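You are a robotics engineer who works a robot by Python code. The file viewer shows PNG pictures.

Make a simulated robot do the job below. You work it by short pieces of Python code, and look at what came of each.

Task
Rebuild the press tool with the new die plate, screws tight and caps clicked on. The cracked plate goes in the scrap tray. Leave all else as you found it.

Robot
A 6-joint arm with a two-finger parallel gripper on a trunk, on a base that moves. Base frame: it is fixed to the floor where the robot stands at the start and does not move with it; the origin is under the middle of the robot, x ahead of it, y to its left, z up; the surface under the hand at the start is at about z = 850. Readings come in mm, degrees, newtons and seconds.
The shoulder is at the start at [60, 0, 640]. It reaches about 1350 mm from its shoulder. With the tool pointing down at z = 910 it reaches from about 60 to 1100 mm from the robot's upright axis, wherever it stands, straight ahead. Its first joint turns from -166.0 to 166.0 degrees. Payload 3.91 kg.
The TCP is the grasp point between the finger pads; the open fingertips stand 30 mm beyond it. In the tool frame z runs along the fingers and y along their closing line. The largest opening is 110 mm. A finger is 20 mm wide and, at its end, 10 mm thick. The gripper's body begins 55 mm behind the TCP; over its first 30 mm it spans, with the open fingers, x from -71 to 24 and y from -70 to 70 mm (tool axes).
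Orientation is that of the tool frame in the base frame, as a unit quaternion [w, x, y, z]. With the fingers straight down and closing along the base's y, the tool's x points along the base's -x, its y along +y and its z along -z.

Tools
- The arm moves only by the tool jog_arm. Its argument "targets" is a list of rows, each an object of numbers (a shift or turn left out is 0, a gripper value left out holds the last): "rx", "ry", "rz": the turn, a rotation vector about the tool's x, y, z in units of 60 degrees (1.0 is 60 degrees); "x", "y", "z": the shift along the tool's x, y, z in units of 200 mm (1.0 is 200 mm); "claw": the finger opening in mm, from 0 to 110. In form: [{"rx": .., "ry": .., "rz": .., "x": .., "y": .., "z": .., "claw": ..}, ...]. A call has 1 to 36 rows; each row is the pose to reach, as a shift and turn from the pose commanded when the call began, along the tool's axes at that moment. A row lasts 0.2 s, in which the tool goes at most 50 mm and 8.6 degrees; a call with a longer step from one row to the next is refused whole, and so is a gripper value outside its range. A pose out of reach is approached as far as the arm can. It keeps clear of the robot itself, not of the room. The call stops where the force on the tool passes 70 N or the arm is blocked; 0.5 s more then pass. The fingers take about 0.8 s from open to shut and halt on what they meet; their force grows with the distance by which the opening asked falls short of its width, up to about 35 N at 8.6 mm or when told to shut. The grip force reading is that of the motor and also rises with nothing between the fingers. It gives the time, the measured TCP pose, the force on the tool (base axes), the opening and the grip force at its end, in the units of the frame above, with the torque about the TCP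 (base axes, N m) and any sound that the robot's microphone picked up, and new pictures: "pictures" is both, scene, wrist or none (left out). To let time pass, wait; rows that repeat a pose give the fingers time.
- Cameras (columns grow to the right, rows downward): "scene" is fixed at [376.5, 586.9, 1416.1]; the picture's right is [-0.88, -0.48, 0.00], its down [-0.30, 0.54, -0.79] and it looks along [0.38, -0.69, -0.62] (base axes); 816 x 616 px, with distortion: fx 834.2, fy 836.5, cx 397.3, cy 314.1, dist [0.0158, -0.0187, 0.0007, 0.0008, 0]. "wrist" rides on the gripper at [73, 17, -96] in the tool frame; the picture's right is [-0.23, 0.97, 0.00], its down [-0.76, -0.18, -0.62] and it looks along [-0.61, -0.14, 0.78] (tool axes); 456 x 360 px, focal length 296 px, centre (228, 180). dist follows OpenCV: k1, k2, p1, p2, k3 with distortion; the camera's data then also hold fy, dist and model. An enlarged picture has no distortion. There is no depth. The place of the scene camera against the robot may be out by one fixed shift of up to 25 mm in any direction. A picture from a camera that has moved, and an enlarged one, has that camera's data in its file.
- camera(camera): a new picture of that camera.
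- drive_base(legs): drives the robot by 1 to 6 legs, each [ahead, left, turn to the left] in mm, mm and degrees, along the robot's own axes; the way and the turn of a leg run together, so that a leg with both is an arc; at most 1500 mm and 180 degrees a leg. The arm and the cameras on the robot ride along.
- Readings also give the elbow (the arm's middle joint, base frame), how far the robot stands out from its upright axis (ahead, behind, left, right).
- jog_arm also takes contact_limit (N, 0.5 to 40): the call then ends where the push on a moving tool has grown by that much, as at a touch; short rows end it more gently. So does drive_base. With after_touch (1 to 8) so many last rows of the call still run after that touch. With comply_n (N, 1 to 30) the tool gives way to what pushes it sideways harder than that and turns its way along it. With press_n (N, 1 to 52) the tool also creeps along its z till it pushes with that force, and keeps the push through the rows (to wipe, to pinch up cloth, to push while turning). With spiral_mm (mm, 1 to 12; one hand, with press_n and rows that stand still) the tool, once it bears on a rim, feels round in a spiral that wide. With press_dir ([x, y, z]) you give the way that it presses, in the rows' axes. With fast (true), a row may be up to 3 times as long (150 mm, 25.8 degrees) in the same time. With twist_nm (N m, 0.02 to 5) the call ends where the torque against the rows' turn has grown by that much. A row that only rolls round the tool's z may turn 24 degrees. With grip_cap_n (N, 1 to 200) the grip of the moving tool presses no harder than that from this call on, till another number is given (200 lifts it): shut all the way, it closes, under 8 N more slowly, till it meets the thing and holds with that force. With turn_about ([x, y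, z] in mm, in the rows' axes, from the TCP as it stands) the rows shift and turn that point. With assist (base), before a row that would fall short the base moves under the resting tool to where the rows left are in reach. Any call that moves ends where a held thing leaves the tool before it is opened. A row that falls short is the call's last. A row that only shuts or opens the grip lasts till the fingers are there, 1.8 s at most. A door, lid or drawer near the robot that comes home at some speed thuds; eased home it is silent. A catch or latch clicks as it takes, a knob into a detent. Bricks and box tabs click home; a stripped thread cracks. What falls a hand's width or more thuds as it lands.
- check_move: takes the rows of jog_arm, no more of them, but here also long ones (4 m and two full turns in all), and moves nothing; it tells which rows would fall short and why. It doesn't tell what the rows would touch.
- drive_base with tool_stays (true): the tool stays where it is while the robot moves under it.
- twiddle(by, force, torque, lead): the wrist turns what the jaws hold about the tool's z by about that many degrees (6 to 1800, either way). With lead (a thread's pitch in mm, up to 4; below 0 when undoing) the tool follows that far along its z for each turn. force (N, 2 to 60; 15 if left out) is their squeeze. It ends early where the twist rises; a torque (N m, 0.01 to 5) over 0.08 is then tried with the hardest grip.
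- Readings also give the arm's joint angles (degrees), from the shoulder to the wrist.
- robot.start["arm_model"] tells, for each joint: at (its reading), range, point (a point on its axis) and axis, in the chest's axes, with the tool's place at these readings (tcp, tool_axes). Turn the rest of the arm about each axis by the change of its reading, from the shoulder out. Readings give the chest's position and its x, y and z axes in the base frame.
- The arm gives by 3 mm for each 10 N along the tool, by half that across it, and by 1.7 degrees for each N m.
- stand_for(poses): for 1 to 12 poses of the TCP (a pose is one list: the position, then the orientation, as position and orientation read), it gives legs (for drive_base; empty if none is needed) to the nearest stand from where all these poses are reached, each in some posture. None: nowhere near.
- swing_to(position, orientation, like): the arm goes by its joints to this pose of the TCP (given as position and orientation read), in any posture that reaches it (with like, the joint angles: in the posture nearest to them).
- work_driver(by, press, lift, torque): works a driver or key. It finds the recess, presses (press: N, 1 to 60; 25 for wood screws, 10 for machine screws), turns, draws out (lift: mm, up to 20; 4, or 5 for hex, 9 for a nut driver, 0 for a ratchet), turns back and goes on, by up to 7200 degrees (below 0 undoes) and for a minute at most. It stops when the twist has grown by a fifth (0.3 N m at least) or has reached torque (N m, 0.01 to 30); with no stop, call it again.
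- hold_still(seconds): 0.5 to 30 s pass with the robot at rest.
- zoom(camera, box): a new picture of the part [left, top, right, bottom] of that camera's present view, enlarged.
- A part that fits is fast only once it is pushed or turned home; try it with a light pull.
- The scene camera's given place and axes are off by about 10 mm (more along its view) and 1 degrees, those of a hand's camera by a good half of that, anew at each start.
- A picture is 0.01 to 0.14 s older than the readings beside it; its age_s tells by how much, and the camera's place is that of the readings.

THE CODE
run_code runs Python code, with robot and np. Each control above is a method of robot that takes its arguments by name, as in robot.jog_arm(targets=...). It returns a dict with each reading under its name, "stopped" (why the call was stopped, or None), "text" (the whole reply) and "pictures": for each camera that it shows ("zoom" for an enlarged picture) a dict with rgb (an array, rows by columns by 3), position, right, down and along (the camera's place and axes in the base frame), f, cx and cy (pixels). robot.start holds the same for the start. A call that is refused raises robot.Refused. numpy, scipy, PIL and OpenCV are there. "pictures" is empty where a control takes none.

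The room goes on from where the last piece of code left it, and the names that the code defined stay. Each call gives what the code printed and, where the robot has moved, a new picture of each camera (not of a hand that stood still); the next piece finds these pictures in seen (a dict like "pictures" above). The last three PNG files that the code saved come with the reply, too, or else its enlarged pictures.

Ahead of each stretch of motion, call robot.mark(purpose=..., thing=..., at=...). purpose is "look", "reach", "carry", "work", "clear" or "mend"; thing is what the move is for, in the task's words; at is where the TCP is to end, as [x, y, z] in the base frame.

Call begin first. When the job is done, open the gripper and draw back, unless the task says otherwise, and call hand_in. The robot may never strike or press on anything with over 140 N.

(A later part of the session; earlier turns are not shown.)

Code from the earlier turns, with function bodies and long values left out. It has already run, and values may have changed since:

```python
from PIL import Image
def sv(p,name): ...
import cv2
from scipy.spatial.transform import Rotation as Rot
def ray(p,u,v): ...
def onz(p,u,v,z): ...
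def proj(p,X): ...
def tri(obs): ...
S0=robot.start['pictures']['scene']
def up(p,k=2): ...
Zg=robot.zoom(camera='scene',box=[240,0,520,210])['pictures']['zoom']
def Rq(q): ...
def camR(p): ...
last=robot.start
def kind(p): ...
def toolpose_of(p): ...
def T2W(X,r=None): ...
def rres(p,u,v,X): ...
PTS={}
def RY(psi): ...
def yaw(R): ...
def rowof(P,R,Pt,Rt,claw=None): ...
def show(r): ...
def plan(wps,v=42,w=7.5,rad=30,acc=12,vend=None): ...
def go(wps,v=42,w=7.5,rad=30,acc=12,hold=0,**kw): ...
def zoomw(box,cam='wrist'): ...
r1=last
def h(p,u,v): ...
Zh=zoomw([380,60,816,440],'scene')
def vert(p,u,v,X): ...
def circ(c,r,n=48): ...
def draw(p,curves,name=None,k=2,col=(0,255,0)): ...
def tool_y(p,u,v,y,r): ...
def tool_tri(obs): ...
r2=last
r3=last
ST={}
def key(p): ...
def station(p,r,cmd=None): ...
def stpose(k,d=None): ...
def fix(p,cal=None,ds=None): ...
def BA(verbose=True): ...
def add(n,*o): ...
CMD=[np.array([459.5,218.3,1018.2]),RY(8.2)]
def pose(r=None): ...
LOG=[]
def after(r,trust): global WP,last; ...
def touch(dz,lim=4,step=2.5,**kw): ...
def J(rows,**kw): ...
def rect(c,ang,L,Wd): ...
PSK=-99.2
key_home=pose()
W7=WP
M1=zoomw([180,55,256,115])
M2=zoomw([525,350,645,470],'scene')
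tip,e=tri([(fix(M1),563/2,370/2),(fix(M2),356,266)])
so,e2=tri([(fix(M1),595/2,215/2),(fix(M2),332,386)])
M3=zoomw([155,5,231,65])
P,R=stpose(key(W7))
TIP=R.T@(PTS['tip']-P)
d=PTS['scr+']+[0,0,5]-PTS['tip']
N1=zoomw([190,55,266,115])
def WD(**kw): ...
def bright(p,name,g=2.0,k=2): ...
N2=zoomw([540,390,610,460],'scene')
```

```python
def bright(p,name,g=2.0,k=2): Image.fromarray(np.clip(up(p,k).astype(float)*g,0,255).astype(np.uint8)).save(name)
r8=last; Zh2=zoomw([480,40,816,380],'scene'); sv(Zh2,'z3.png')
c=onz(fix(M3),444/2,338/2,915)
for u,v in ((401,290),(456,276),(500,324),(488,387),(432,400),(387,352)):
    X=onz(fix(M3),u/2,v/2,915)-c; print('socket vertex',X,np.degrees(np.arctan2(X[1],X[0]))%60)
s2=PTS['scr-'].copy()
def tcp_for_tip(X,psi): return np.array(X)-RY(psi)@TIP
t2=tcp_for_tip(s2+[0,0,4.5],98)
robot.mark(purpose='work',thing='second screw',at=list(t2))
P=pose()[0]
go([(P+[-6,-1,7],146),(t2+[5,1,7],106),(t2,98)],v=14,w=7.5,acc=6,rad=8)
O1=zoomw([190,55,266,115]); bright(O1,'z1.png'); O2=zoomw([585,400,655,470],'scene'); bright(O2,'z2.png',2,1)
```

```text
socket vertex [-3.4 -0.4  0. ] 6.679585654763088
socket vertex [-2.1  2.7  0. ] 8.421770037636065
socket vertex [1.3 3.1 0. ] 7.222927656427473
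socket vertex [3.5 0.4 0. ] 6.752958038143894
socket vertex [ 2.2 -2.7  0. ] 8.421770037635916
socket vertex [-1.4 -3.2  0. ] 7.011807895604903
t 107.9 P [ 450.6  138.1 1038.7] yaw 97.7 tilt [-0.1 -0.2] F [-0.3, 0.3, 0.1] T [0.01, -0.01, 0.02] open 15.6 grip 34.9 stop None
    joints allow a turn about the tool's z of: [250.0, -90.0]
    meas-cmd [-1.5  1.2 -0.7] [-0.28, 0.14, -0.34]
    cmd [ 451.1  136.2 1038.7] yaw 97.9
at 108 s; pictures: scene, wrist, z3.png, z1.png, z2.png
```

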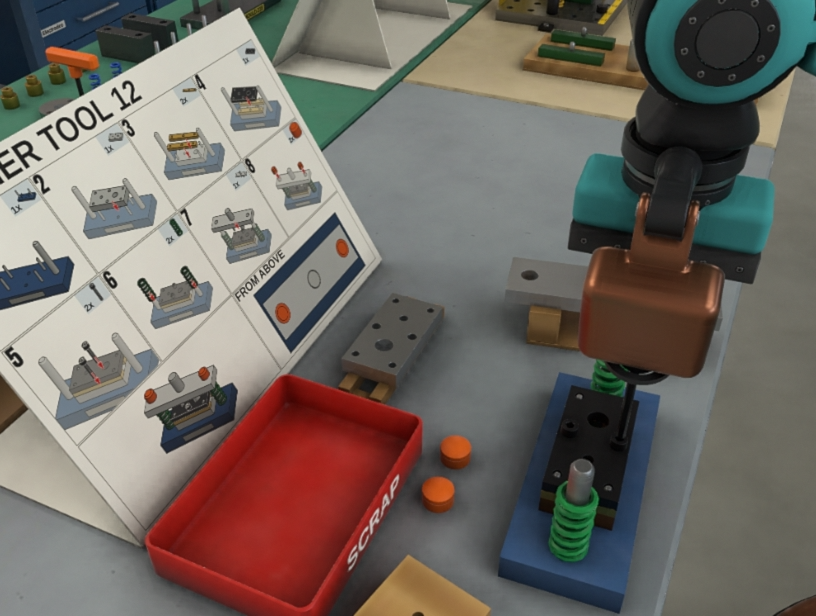

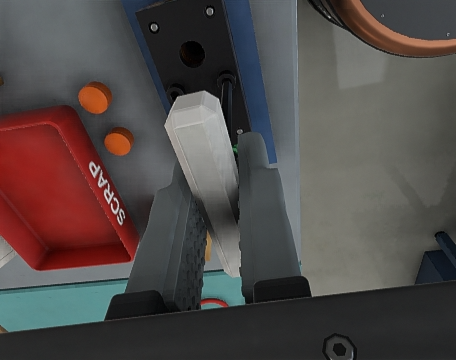

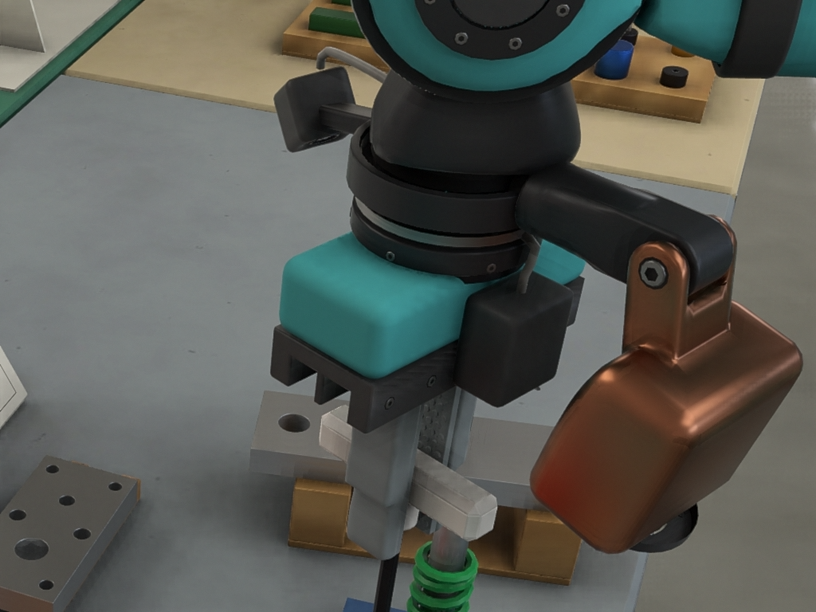

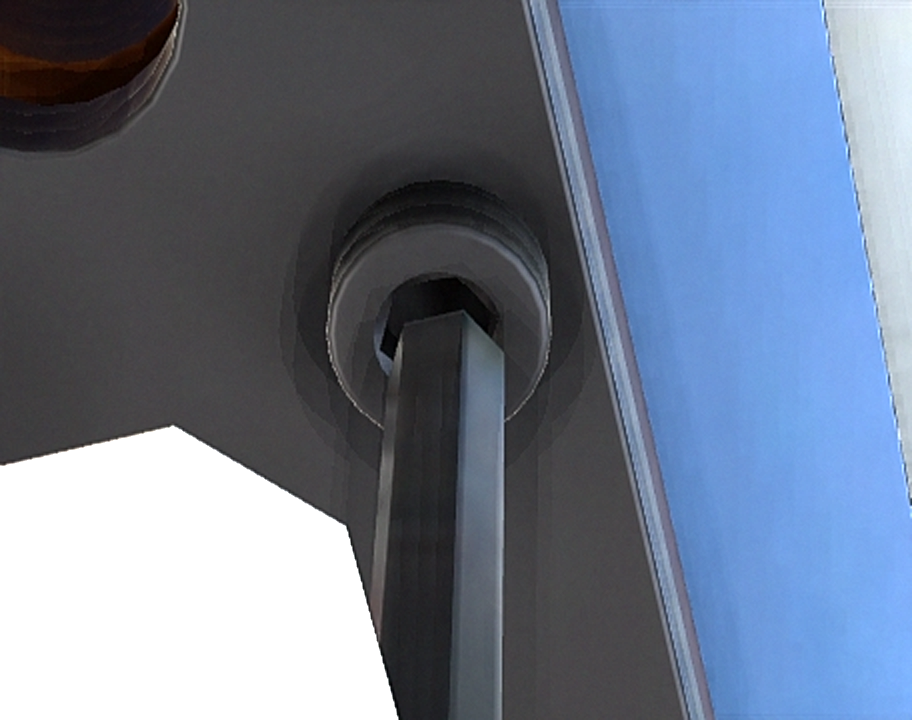

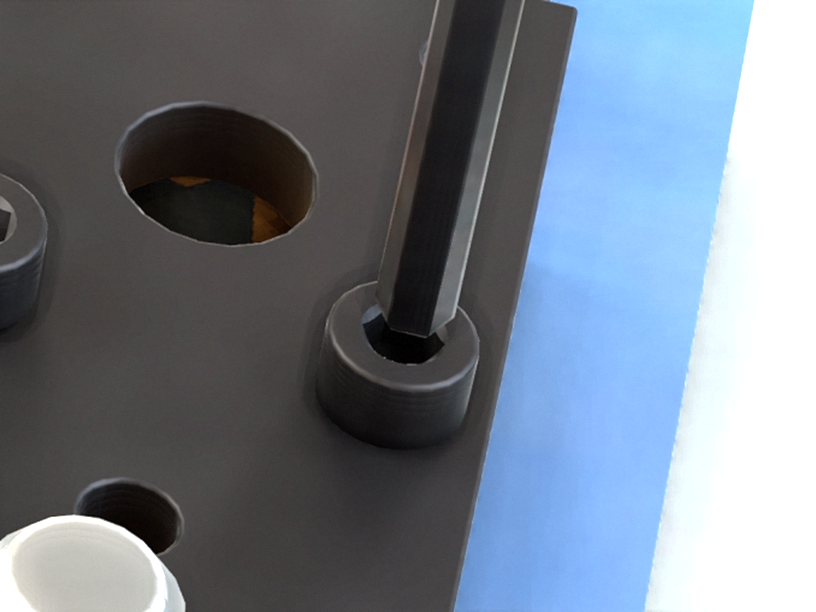

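```python
tp_,e=tri([(fix(O1),443/2,365/2),(fix(O2),416,307)]); so,e2=tri([(fix(O1),438.5/2,333/2),(fix(O2),403,333)]); print(tp_,e,so,e2,so-tp_)
d=so-tp_
P,R=pose()
rows=[rowof(P,R,P+[d[0],d[1],z],R) for z in (-1.5,-3,-4.5,-6,-7.5,-9,-10.5)]
r=J(rows,contact_limit=7)
O3=zoomw([585,400,655,470],'scene'); bright(O3,'z2.png',2,1)
```

```text
[451.1 135.9 919.5] [array([ 0.5, -0.1]), array([-0.6, -0.2])] [451.6 135.5 915.5] [array([-1.2,  0.2]), array([1.6, 0.6])] [ 0.5 -0.4 -4. ]
t 109.6 P [ 452.8  137.4 1035.2] yaw 97.7 tilt [-0.2 -0.1] F [-0.3, 1.1, 0.3] T [0.13, 0.02, -0.03] open 15.6 grip 34.8 stop stopped in row 6: the force on the tool changed by as much as was asked; the commanded pose now lies on the row's line, as far along as the tool got
    joints allow a turn about the tool's z of: [250.0, -90.0]
    cmd [ 451.6  135.7 1034.6] yaw 97.9
at 110 s; pictures: scene, wrist, z2.png
```

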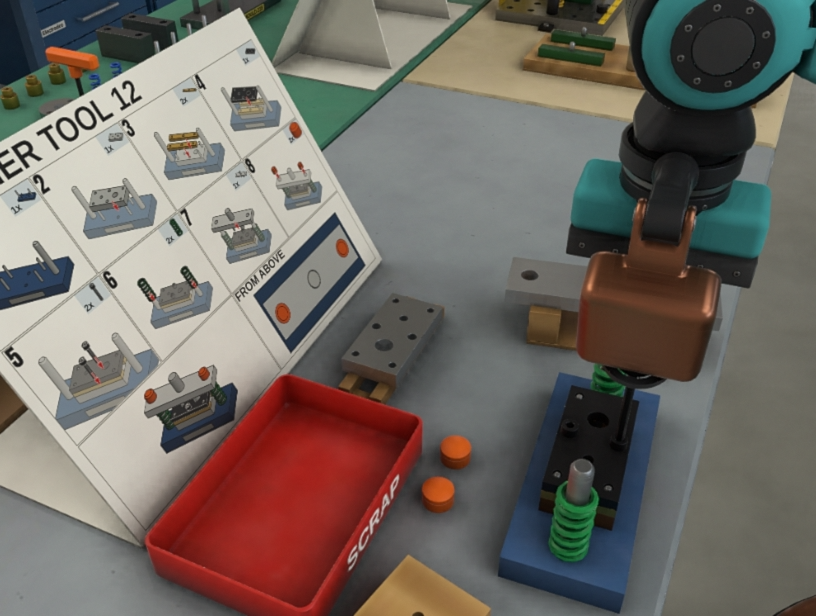

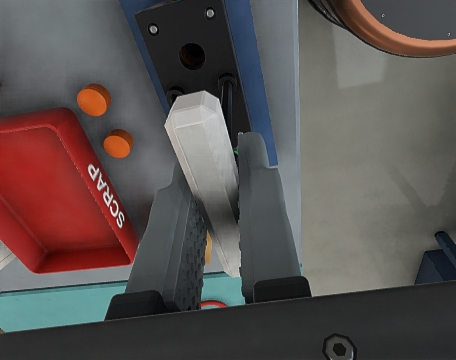

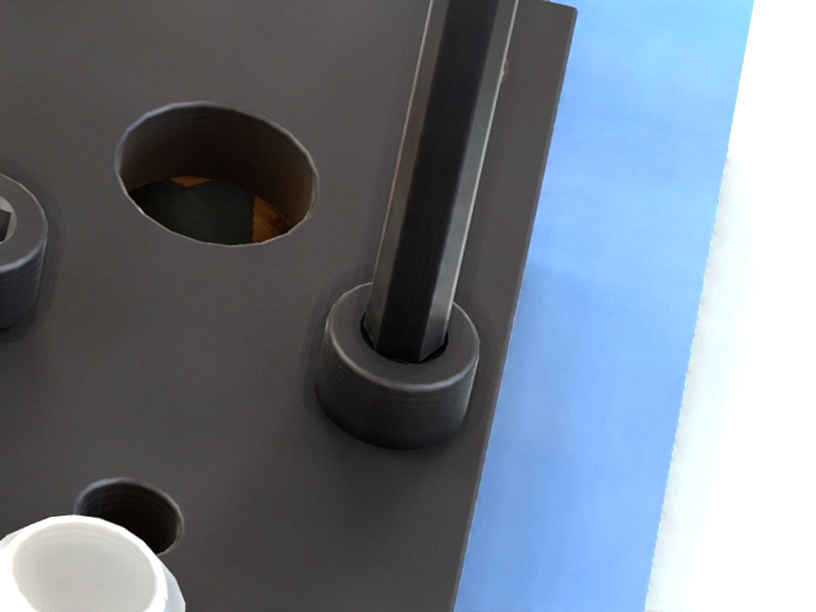

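```python
z0=pose()[0][2]
r=J([dict(rz=-a/60) for a in (0,1,2,3,4,4,4)],press_n=10)
print('sunk',z0-r['position'][2])
O3=zoomw([585,400,655,470],'scene'); bright(O3,'z2.png',2,1)
```

```text
t 111.2 P [ 450.9  136.5 1034.5] yaw 101.7 tilt [ 0.  -0.2] F [0.1, 1.2, 8.2] T [0.14, 0.09, 0.0] open 15.6 grip 35.2 stop None
    mean force: [-0.59, 0.62, 10.47] | joints allow a turn about the tool's z of: [250.0, -90.0]
    cmd [ 451.1  136.2 1034.5] yaw 101.7
sunk 0.13672586474422133
at 111 s; pictures: scene, wrist, z2.png
```

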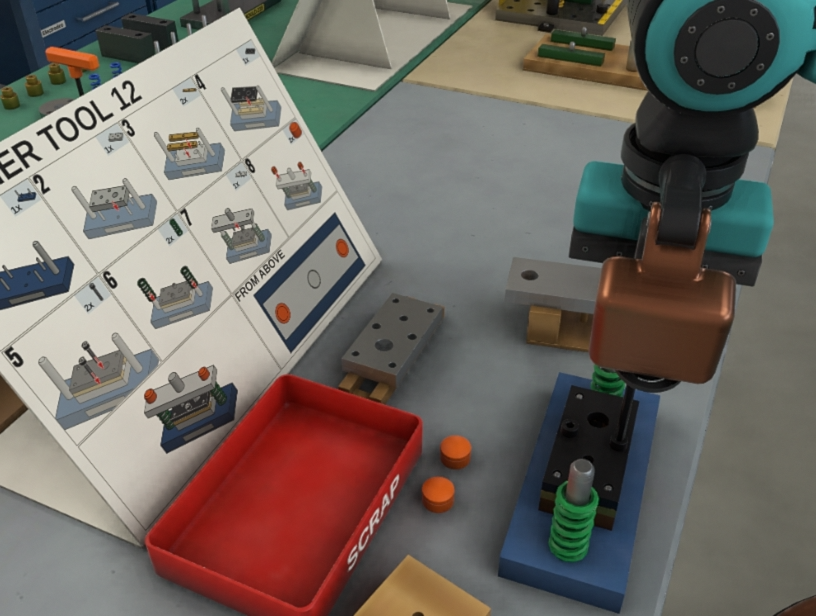

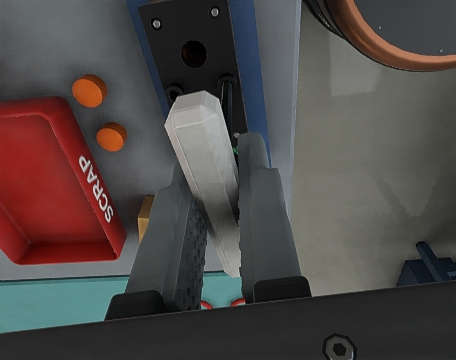

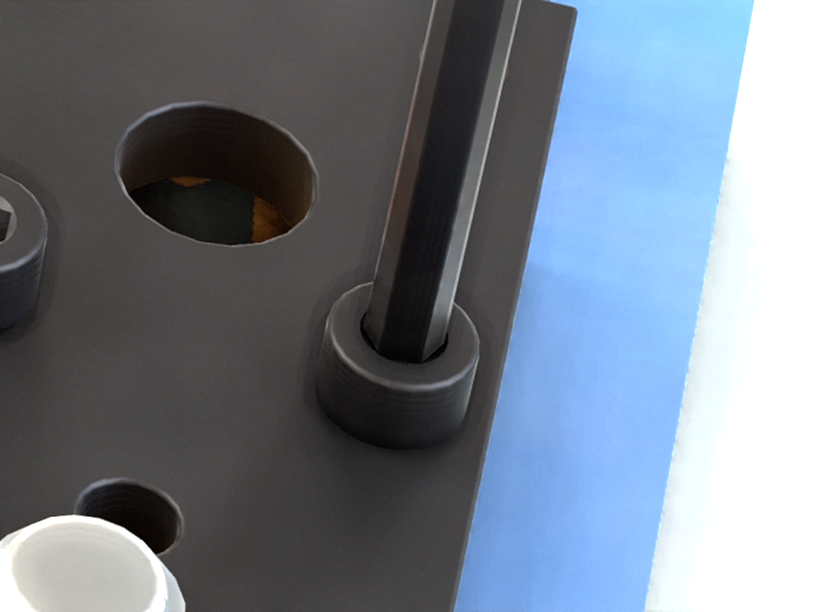

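```python
O4=zoomw([190,55,266,115]); im=np.clip(up(O4,2).astype(float)*3,0,255).astype(np.uint8)[150:480,280:610]
Image.fromarray(cv2.resize(im,None,fx=2.5,fy=2.5,interpolation=cv2.INTER_CUBIC)).save('z1.png')
im=np.clip(O3['rgb'].astype(float)*3,0,255).astype(np.uint8)[260:460,300:500]
Image.fromarray(cv2.resize(im,None,fx=4,fy=4,interpolation=cv2.INTER_CUBIC)).save('z2.png')
```

```text
at 111 s; pictures: z1.png, z2.png
```

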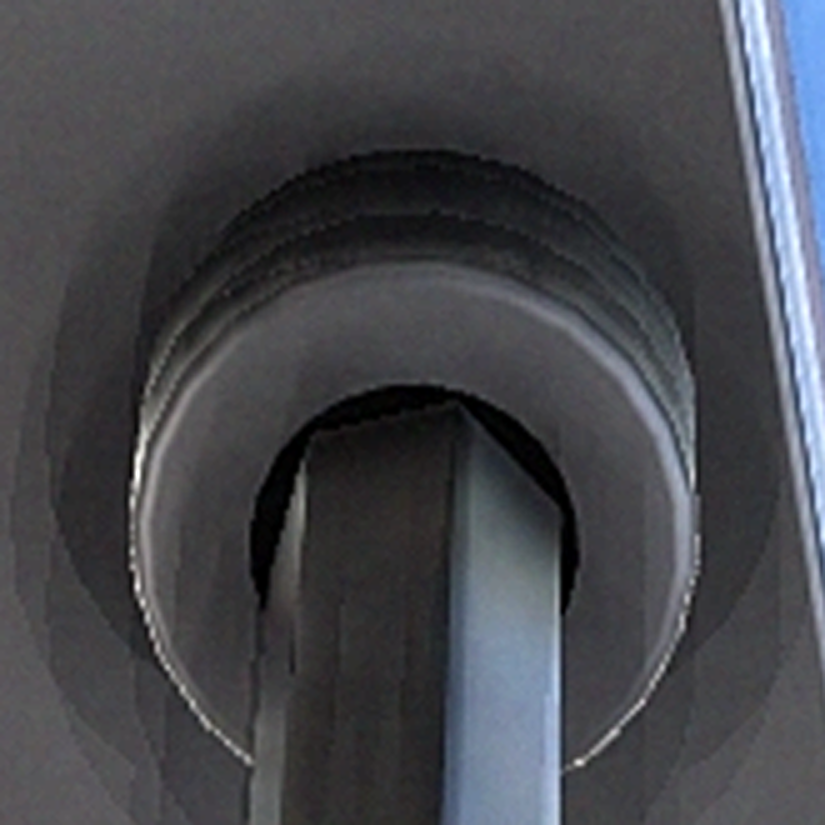

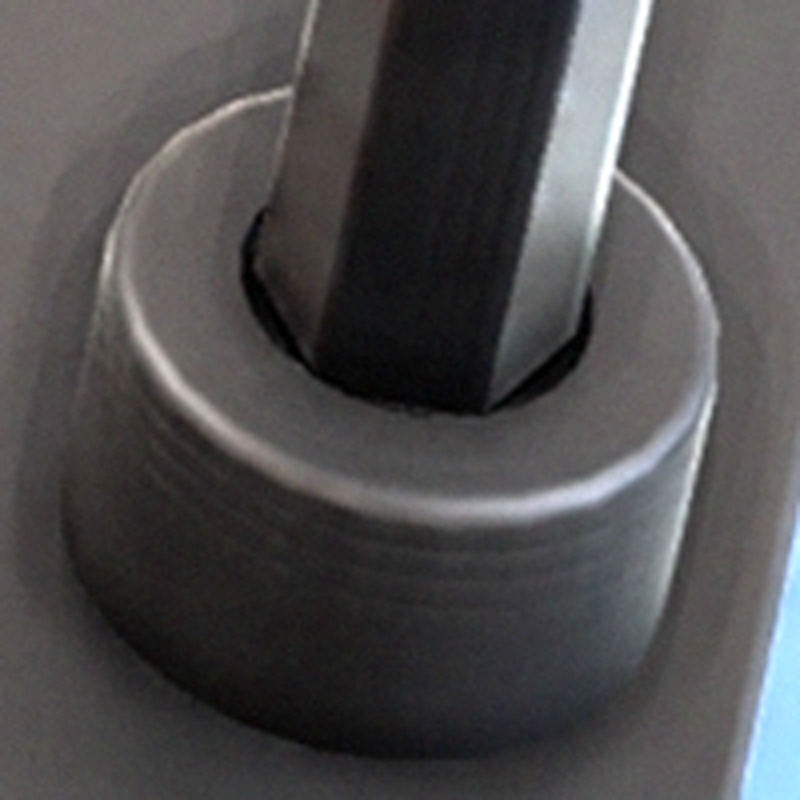

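```python
r=J([dict(rz=-a/60) for a in np.arange(3,64,3)],press_n=10,twist_nm=0.4)
print('sunk',z0-r['position'][2], r['text'])
O3=zoomw([585,400,655,470],'scene'); bright(O3,'z2.png',2,1)
```

```text
t 115.9 P [ 452.1  136.1 1030.9] yaw 164.3 tilt [-0.4  0.2] F [-1.2, 0.1, 8.8] T [-0.02, 0.16, -0.03] open 15.6 grip 35.0 stop None
    joints allow a turn about the tool's z of: [310.0, -20.0]
    cmd [ 451.5  136.2 1030.5] yaw 164.3
sunk 3.7367258647441304 time_s: 115.9
position: [452.1, 136.1, 1030.9]
orientation: [-0.001, 0.991, -0.137, -0.004]
ft_force: [-1.2, 0.1, 8.8]
wrist_torque: [-0.02, 0.16, -0.03]
opening: 15.6
grasp_force: 35.0
joint angles: [-19.1, -17.5, 0.0, 110.5, 0.2, 87.3, -145.3]
elbow: [-69.5, -44.7, 1218.8]
joints allow a turn about the tool's z of: [310.0, -20.0]
robot x, y, heading: [-0.3, -3.5, -0.2]
stands out: [546.0, 305.0, 305.0, 305.0]
chest position: [61.3, 0.4, 639.5]
chest axes: [[1.0, 0.0, -0.001], [0.0, 1.0, 0.0], [0.001, 0.0, 1.0]]
at 116 s; pictures: scene, wrist, z2.png
```

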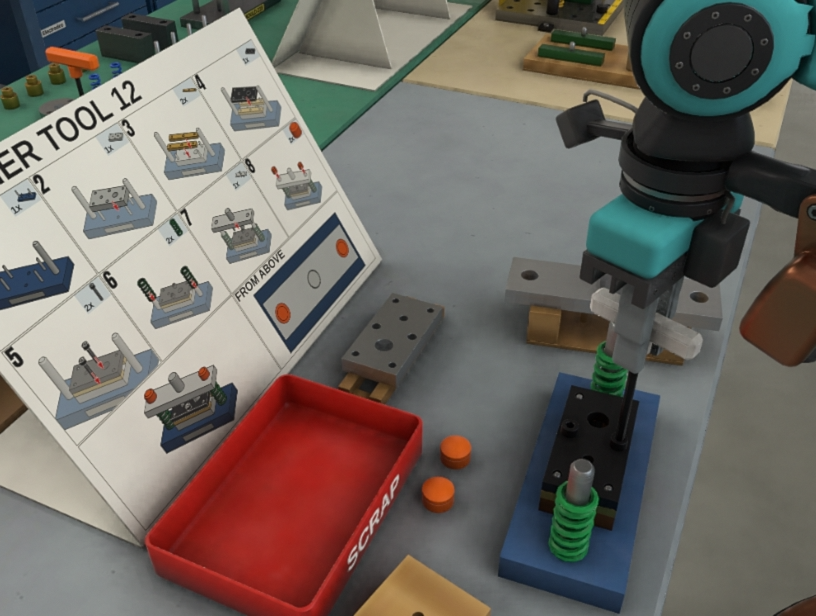

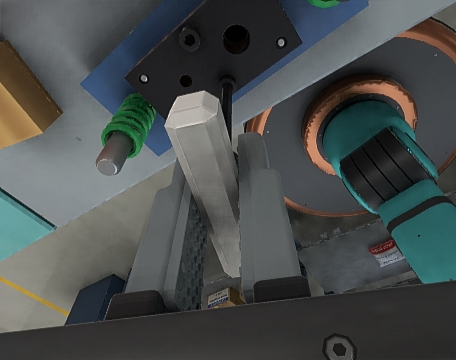

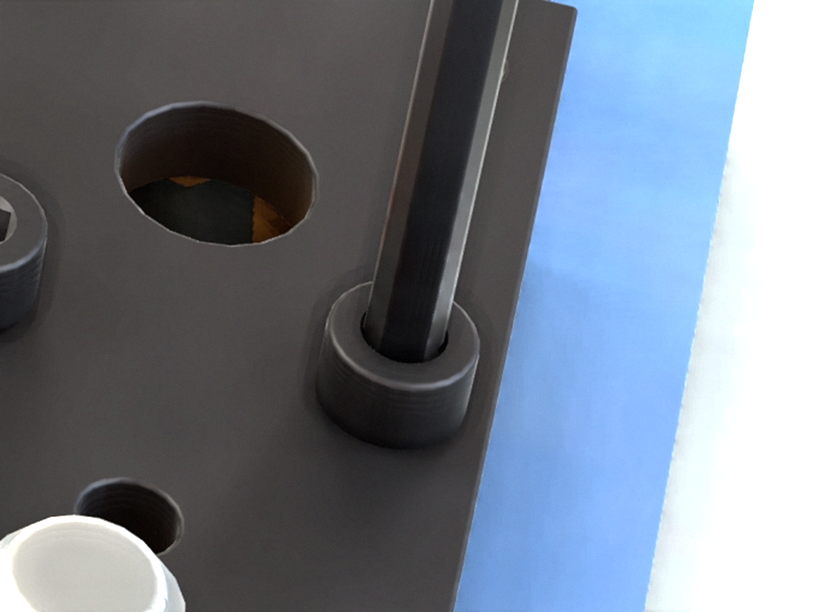

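```python
r=J([dict(rz=-a/60) for a in (3,6,9,12,15,17)],press_n=10,twist_nm=0.25)
O5=zoomw([190,55,266,115]); bright(O5,'z1.png',3)
```

```text
t 117.6 P [ 451.4  136.9 1031. ] yaw -178.4 tilt [-0.1 -0.3] F [-1.8, -0.7, 11.0] T [-0.03, 0.09, -0.04] open 15.6 grip 34.9 stop None
    joints allow a turn about the tool's z of: [330.0, -10.0]
    cmd [ 451.2  136.4 1030.9] yaw -178.4
at 118 s; pictures: scene, wrist, z1.png
```

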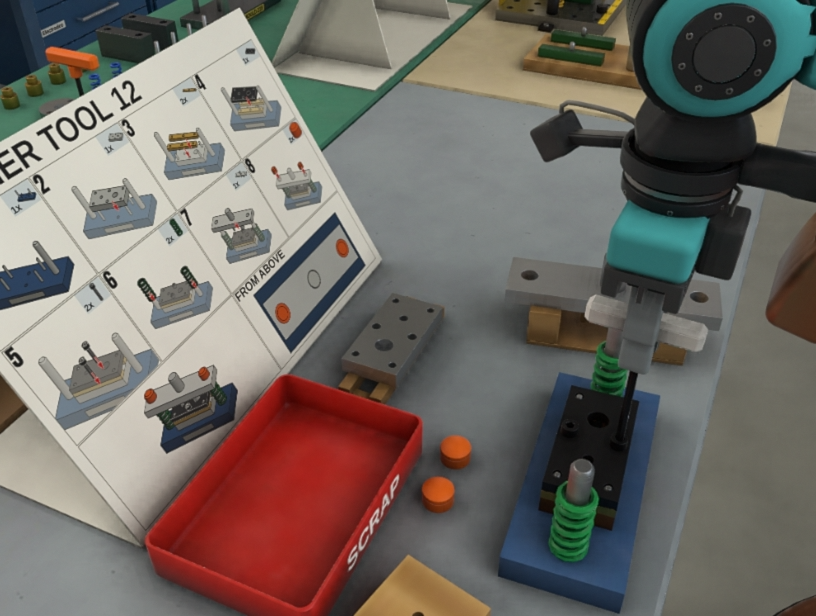

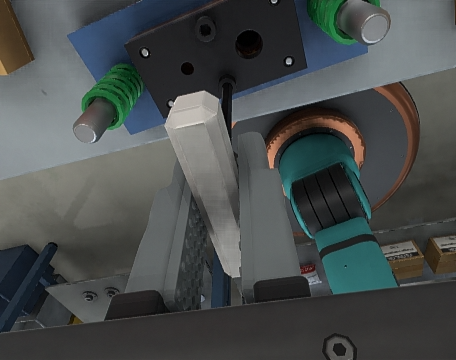

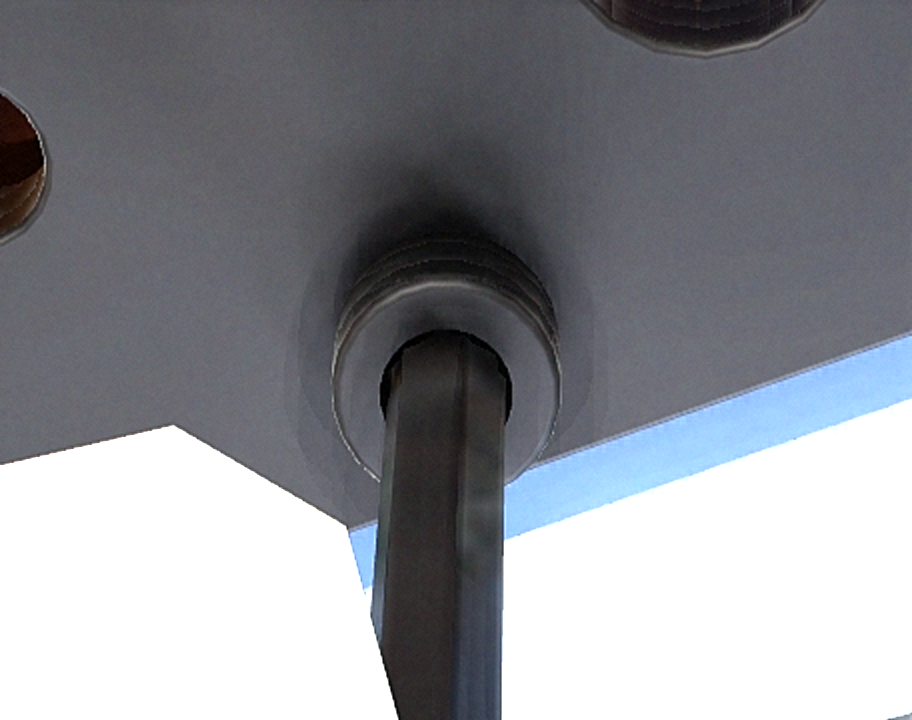

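```python
robot.mark(purpose='carry',thing='hex key',at=list(key_home[0]))
P,R=pose()
go([(P+[0,0,26],None)],v=14,acc=5)
O6=zoomw([190,55,266,115]); bright(O6,'z1.png',3)
O7=zoomw([585,400,655,470],'scene'); bright(O7,'z2.png',2,1)
```

```text
t 118.7 P [ 451.4  135.6 1052.5] yaw -178.4 tilt [0. 0.] F [0.0, 0.8, -0.2] T [-0.01, 0.0, 0.0] open 15.6 grip 35.4 stop None
    joints allow a turn about the tool's z of: [330.0, -10.0]
    meas-cmd [-0.4 -0.8 -4.5] [0.28, -0.2, 0.02]
    cmd [ 451.2  136.4 1056.9] yaw -178.4
at 119 s; pictures: scene, wrist, z1.png, z2.png
```

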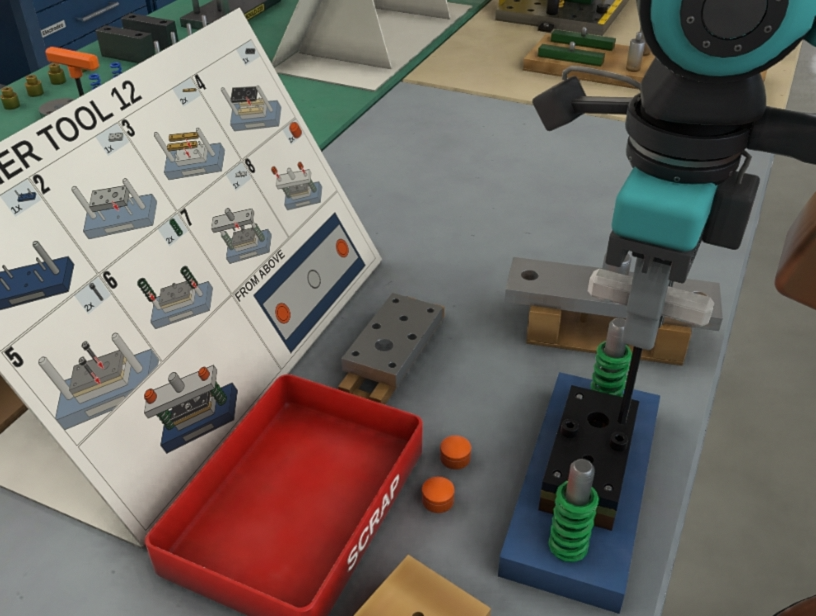

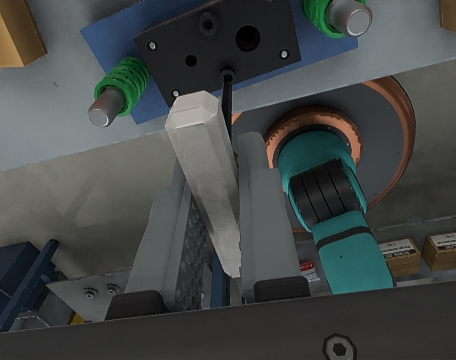

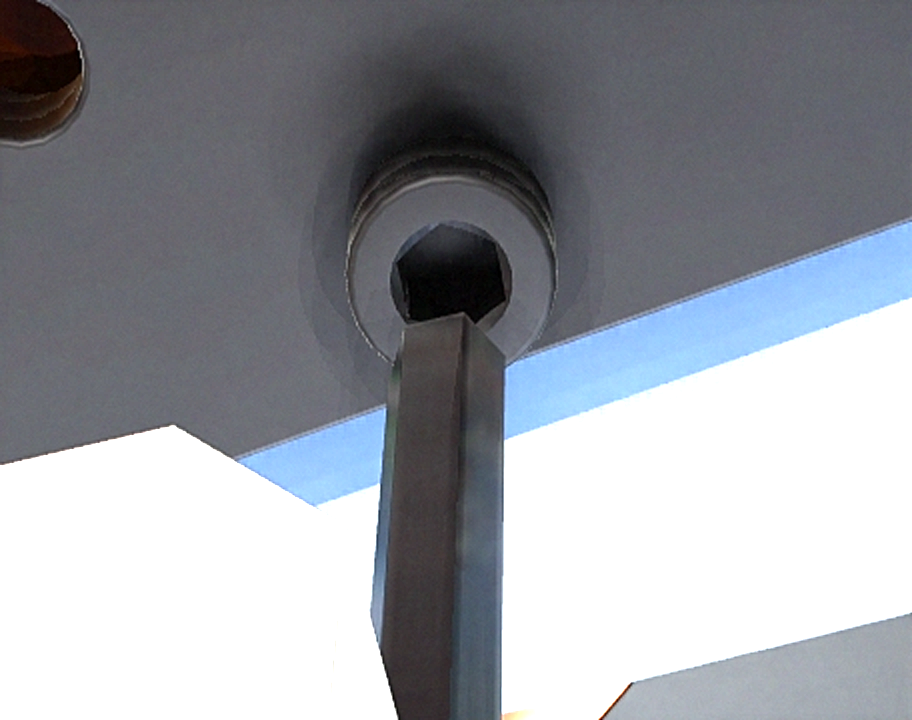

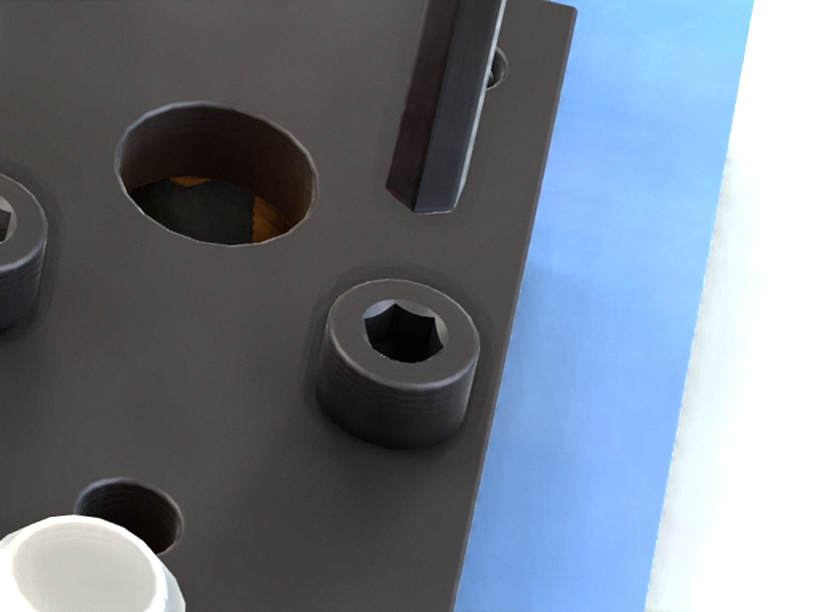

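```python
CMD[0]=np.array([451.0,136.0,1052.4])
c=onz(fix(O6),451/2,281/2,915.5)
for u,v in ((397,262),(441,224),(497,244),(506,305)):
    X=onz(fix(O6),u/2,v/2,915.5)-c; print('socket vertex',X,np.degrees(np.arctan2(X[1],X[0]))%60)
def prof(p,x0,x1,y0,y1): return p['rgb'][y0:y1,x0:x1].astype(float).mean(axis=(1,2))
for p in (O2,O7):
    g=prof(p,395,410,378,402); g=g/g.mean(); print(np.round(g*100).astype(int))
def after(r,trust):
    global last,WP
    last=r; WP=(r.get('pictures') or {}).get('wrist') or robot.camera(camera='wrist')['pictures']['wrist']
    F=np.array(r['ft_force']); Pm,Rm,Pc=station(WP,r)
    if not trust: CMD[0],CMD[1]=Pm-[0,0,0.35*F[2]*(F[2]>3)],Rm.copy()
    else:
        e=Pm-CMD[0]; er=Rot.from_matrix(Rm@CMD[1].T).as_rotvec()
        print('    meas-cmd',e,np.round(np.degrees(er),2).tolist())
        if np.linalg.norm(F[:2])<3 and -12<F[2]<2.5:
            g=0.3 if np.linalg.norm(e)<2.5 else 0.8
            CMD[0]=CMD[0]+g*e; CMD[1]=Rot.from_rotvec(0.3*er).as_matrix()@CMD[1]
            ST[key(WP)]=[CMD[0].copy(),CMD[1].copy(),np.zeros(6)]
    LOG.append((r,WP))
```

```text
socket vertex [1.8 3.  0. ] 58.902608959709674
socket vertex [ 3.5 -0.1  0. ] 57.971255861155754
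socket vertex [ 1.6 -3.2  0. ] 57.00163326250117
socket vertex [-2.1 -3.   0. ] 54.69776370241297
[120 122 123 124 132 143 154 163 161 150 137 121 100  76  64  57  54  52
  55  61  61  60  57  54]
[135 137 139 143 155 166 165 161 149 133 114  93  76  63  58  55  53  59
  65  63  59  55  51  52]
at 119 s; pictures: none, as the robot has not moved
```

```python
kh=key_home[0]
P=pose()[0]
rows=plan([((470,150,1075),130),((515,230,1080),30),((kh[0],kh[1],1075),-70),((kh[0],kh[1],1018),PSK)],v=44,w=8.4,rad=25,acc=14); print(len(rows))
if len(rows)>36:
    P,R=pose(); wp=[(P+R@np.array([w[k] for k in 'xyz'])*200, R@Rot.from_rotvec(np.radians([60*w[k] for k in ('rx','ry','rz')])).as_matrix()) for w in rows]
    J(rows[:20]); P,R=pose(); J([rowof(P,R,a,b) for a,b in wp[20:]])
else: J(rows)
Q1=zoomw([190,55,266,115]); bright(Q1,'z1.png',1.3)
Q2=zoomw([380,560,456,616],'scene'); bright(Q2,'z2.png',1.3,1)
```

```text
37
t 123.3 P [ 517.1  232.7 1080.2] yaw 29.1 tilt [0.2 0.1] F [0.3, 0.4, -0.8] T [-0.04, 0.0, 0.0] open 15.6 grip 34.6 stop None
    joints allow a turn about the tool's z of: [170.0, -170.0]
    meas-cmd [1.6 1.6 0.7] [0.05, -0.22, 0.27]
    cmd [ 515.4  231.7 1080.1] yaw 28.9
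t 127.1 P [ 526.   328.3 1018.4] yaw -99.3 tilt [-0.1  0.2] F [0.4, 0.2, -0.7] T [0.0, 0.03, -0.01] open 15.6 grip 34.8 stop None
    joints allow a turn about the tool's z of: [30.0, -300.0]
    meas-cmd [0.7 0.9 0.4] [0.21, 0.07, -0.04]
    cmd [ 525.6  327.6 1018.1] yaw -99.2
at 127 s; pictures: scene, wrist, z1.png, z2.png
```

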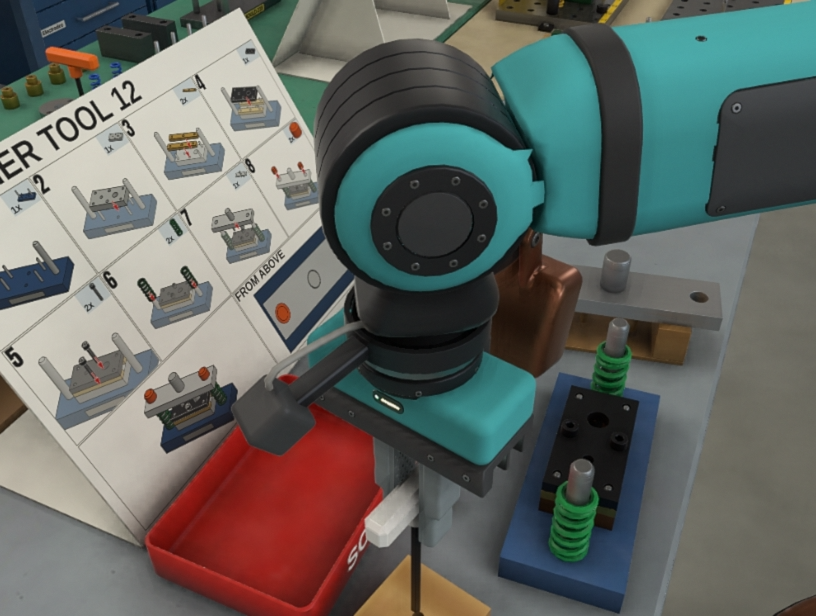

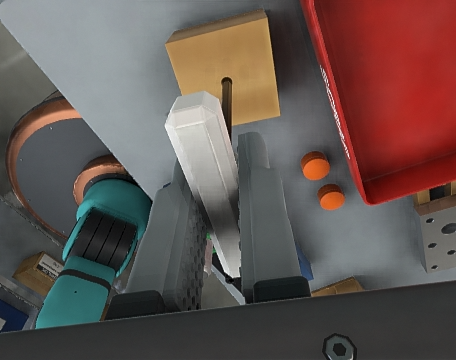

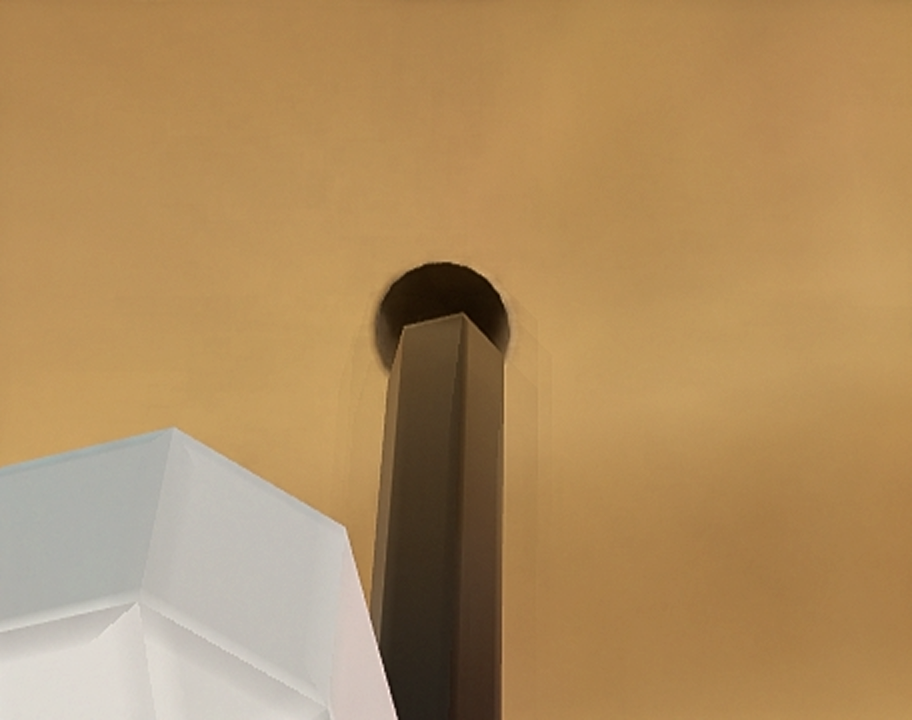

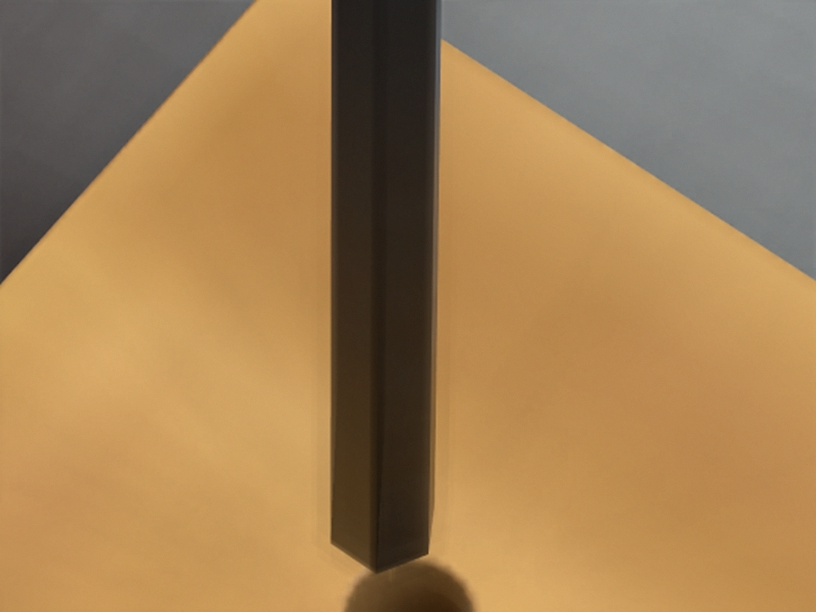

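```python
P,R=stpose(key(Q1)); zt=P[2]-TIP[2]
a=onz(fix(Q1),443/2,365/2,zt); b=onz(fix(Q1),443/2,329/2,888.6); d=b-a; print(a,b,d)
print('scene tip',onz(fix(Q2),383,535,zt))
P,R=pose()
zs=[1014,1010,1006,1002,997,992,987,982,978,975.5,974]
r=J([rowof(P,R,[P[0]+d[0],P[1]+d[1],z],R) for z in zs],contact_limit=5)
```

```text
[525.5 328.1 899.7] [524.6 326.4 888.6] [ -0.9  -1.7 -11.1]
scene tip [526.3 328.7 899.7]
t 129.6 P [525.3 325.8 976. ] yaw -99.3 tilt [-0.1  0.2] F [0.4, 0.5, -0.6] T [0.02, 0.01, 0.01] open 15.6 grip 34.9 stop None
    joints allow a turn about the tool's z of: [30.0, -300.0]
    meas-cmd [ 0.5 -0.1  1.7] [0.17, 0.04, -0.06]
    cmd [524.8 325.9 974.5] yaw -99.2
at 130 s; pictures: scene, wrist
```

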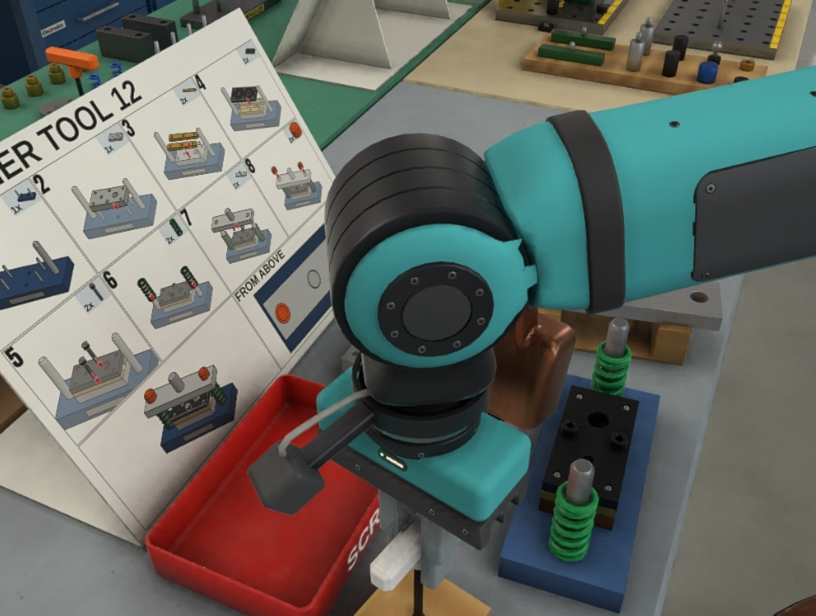

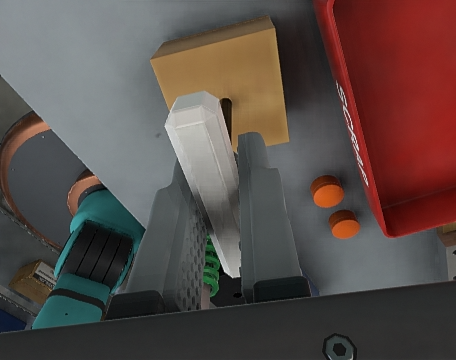

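```python
import os
print(sorted(os.listdir('.'))[-30:])
def tpix(p,X,r):
    P,R=pose(r); return proj(fix(p),P+R@np.array(X,float))
# pivot screw heads and corners seen in several views
def rayt(p,u,v,r):
    P,R=pose(r);o,d=ray(fix(p),u,v);return R.T@(o-P),R.T@d
def tt(obs):
    A=np.zeros((3,3));b=np.zeros(3);L=[]
    for p,u,v,r,sy in obs:
        o,d=rayt(p,u,v,r); o=o*[1,sy,1]; d=d*[1,sy,1]; M=np.eye(3)-np.outer(d,d);A+=M;b+=M@o;L.append((o,M))
    X=np.linalg.solve(A,b); return X,[round(float(np.linalg.norm(M@(X-o))),1) for o,M in L]
r98=[r for r,w in LOG if abs(yaw(Rq(r['orientation']))-97.7)<0.2][0]
print('pivot',tt([(Zh,244,89,r1,1),(Zh2,653,272,r8,-1)]))
print('outer low corner',tt([(Zh2,615,550,r8,-1),(Zh,175,345,r1,1),(Zg,100,237,robot.start,1),(S0,702,373,r98,-1)]))
print('inner low corner',tt([(Zh2,533,492,r8,-1),(Zh,265,342,r1,1),(Zg,180,235,robot.start,1)]))
print('lens',tt([(Zh2,660,527,r8,1),(S0,634,368,r98,1)]))
print('lens rim',tt([(Zh2,668,548,r8,1),(S0,634,384,r98,1)]))
for y in (-15,0,15): print(tool_y(Zh2,660,550,y,r8),tool_y(Zh2,697,515,y,r8))
```

```text
['.link', '.mark', '.new', '.shown', 'now.json', 'pics', 'printed.txt', 'z1.png', 'z2.png', 'z3.png']
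pivot (array([ -84.4,   10.2, -125.3]), [0.2, 0.2])
outer low corner (array([-104.4,   -5.4,  -27.6]), [16.1, 12.4, 19.4, 33.5])
inner low corner (array([-71.7,  27.9, -46.2]), [1.2, 2.8, 1.9])
lens (array([-102.8,   -0.2,  -37.5]), [1.2, 1.2])
lens rim (array([-106.6,    1.7,  -29.8]), [0.9, 0.9])
[-112.5  -15.   -40.6] [-120.3  -15.   -59.5]
[-105.4   -0.   -28. ] [-113.6    0.   -47.7]
[-98.4  15.  -15.4] [-106.9   15.   -35.9]
at 130 s; pictures: none, as the robot has not moved
```

```python
fs=sorted(os.listdir('pics')); print(len(fs),[f for f in fs if 'scene' in f])
print([ (r['time_s'],round(yaw(Rq(r['orientation'])))) for r,w in LOG])
im=Image.open('pics/'+[f for f in fs if 'scene' in f][-1]); print(im.info)
```

```text
318 ['000_scene.json', '000_scene.png', '001_scene.json', '001_scene.png', '020_scene.json', '020_scene.png', '033_scene.json', '033_scene.png', '037_scene.json', '037_scene.png', '046_scene.json', '046_scene.png', '054_scene.json', '054_scene.png', '062_scene.json', '062_scene.png', '070_scene.json', '070_scene.png', '076_scene.json', '076_scene.png', '084_scene.json', '084_scene.png', '092_scene.json', '092_scene.png', '101_scene.json', '101_scene.png', '107_scene.json', '107_scene.png', '114_scene.json', '114_scene.png', '119_scene.json', '119_scene.png', '125_scene.json', '125_scene.png', '130_scene.json', '130_scene.png', '136_scene.json', '136_scene.png', '140_scene.json', '140_scene.png', '144_scene.json', '144_scene.png', '149_scene.json', '149_scene.png', '153_scene.json', '153_scene.png', '158_scene.json', '158_scene.png', '165_scene.json', '165_scene.png', '168_scene.json', '168_scene.png']
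[(10.3, 9), (12.3, 9), (12.8, 9), (15.7, 8), (16.8, 8), (17.4, 8), (19.2, 8), (21.7, 8), (23.6, 8), (24.2, 8), (27.5, 8), (28.0, 8), (30.2, 8), (34.3, -75), (35.4, -75), (37.2, -75), (38.1, -75), (41.8, -98), (43.2, -99), (43.7, -99), (47.8, -22), (48.8, -22), (105.5, 156), (107.9, 98), (109.6, 98), (111.2, 102), (115.9, 164), (117.6, -178), (118.7, -178), (123.3, 29), (127.1, -99), (129.6, -99)]
{}
at 130 s; pictures: none, as the robot has not moved
```

```python
import json
print(open('pics/136_scene.json').read()[:600])
sc=[f for f in fs if f.endswith('scene.png')]
views=[]
allr=[robot.start,r1,r2,r3]+[r for r,w in LOG]
for f in sc:
    j=json.load(open('pics/'+f[:-3]+'json')); views.append((f,j))
print([(f[:3],[ (k,v) for k,v in j.items() if k in('time_s','taken','t')]) for f,j in views])
tiles=[]
for f in ('001','020','107','119','130','136','149','158'):
    tiles.append(cv2.resize(np.array(Image.open('pics/%s_scene.png'%f).convert('RGB')),(408,308)))
Image.fromarray(np.vstack([np.hstack(tiles[:4]),np.hstack(tiles[4:])])).save('z1.png')
```

```text
{"position": [376.5, 586.9, 1416.1], "right": [-0.8779, -0.4789, 0.0], "down": [-0.2952, 0.5412, -0.7874], "along": [0.3771, -0.6912, -0.6165], "f": 834.2, "cx": 397.3, "cy": 314.1, "fy": 836.5, "dist": [0.0158, -0.0187, 0.0007, 0.0008, 0], "model": "radial", "age_s": 0.116}
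[('000', []), ('001', []), ('020', []), ('033', []), ('037', []), ('046', []), ('054', []), ('062', []), ('070', []), ('076', []), ('084', []), ('092', []), ('101', []), ('107', []), ('114', []), ('119', []), ('125', []), ('130', []), ('136', []), ('140', []), ('144', []), ('149', []), ('153', []), ('158', []), ('165', []), ('168', [])]
at 130 s; pictures: z1.png
```

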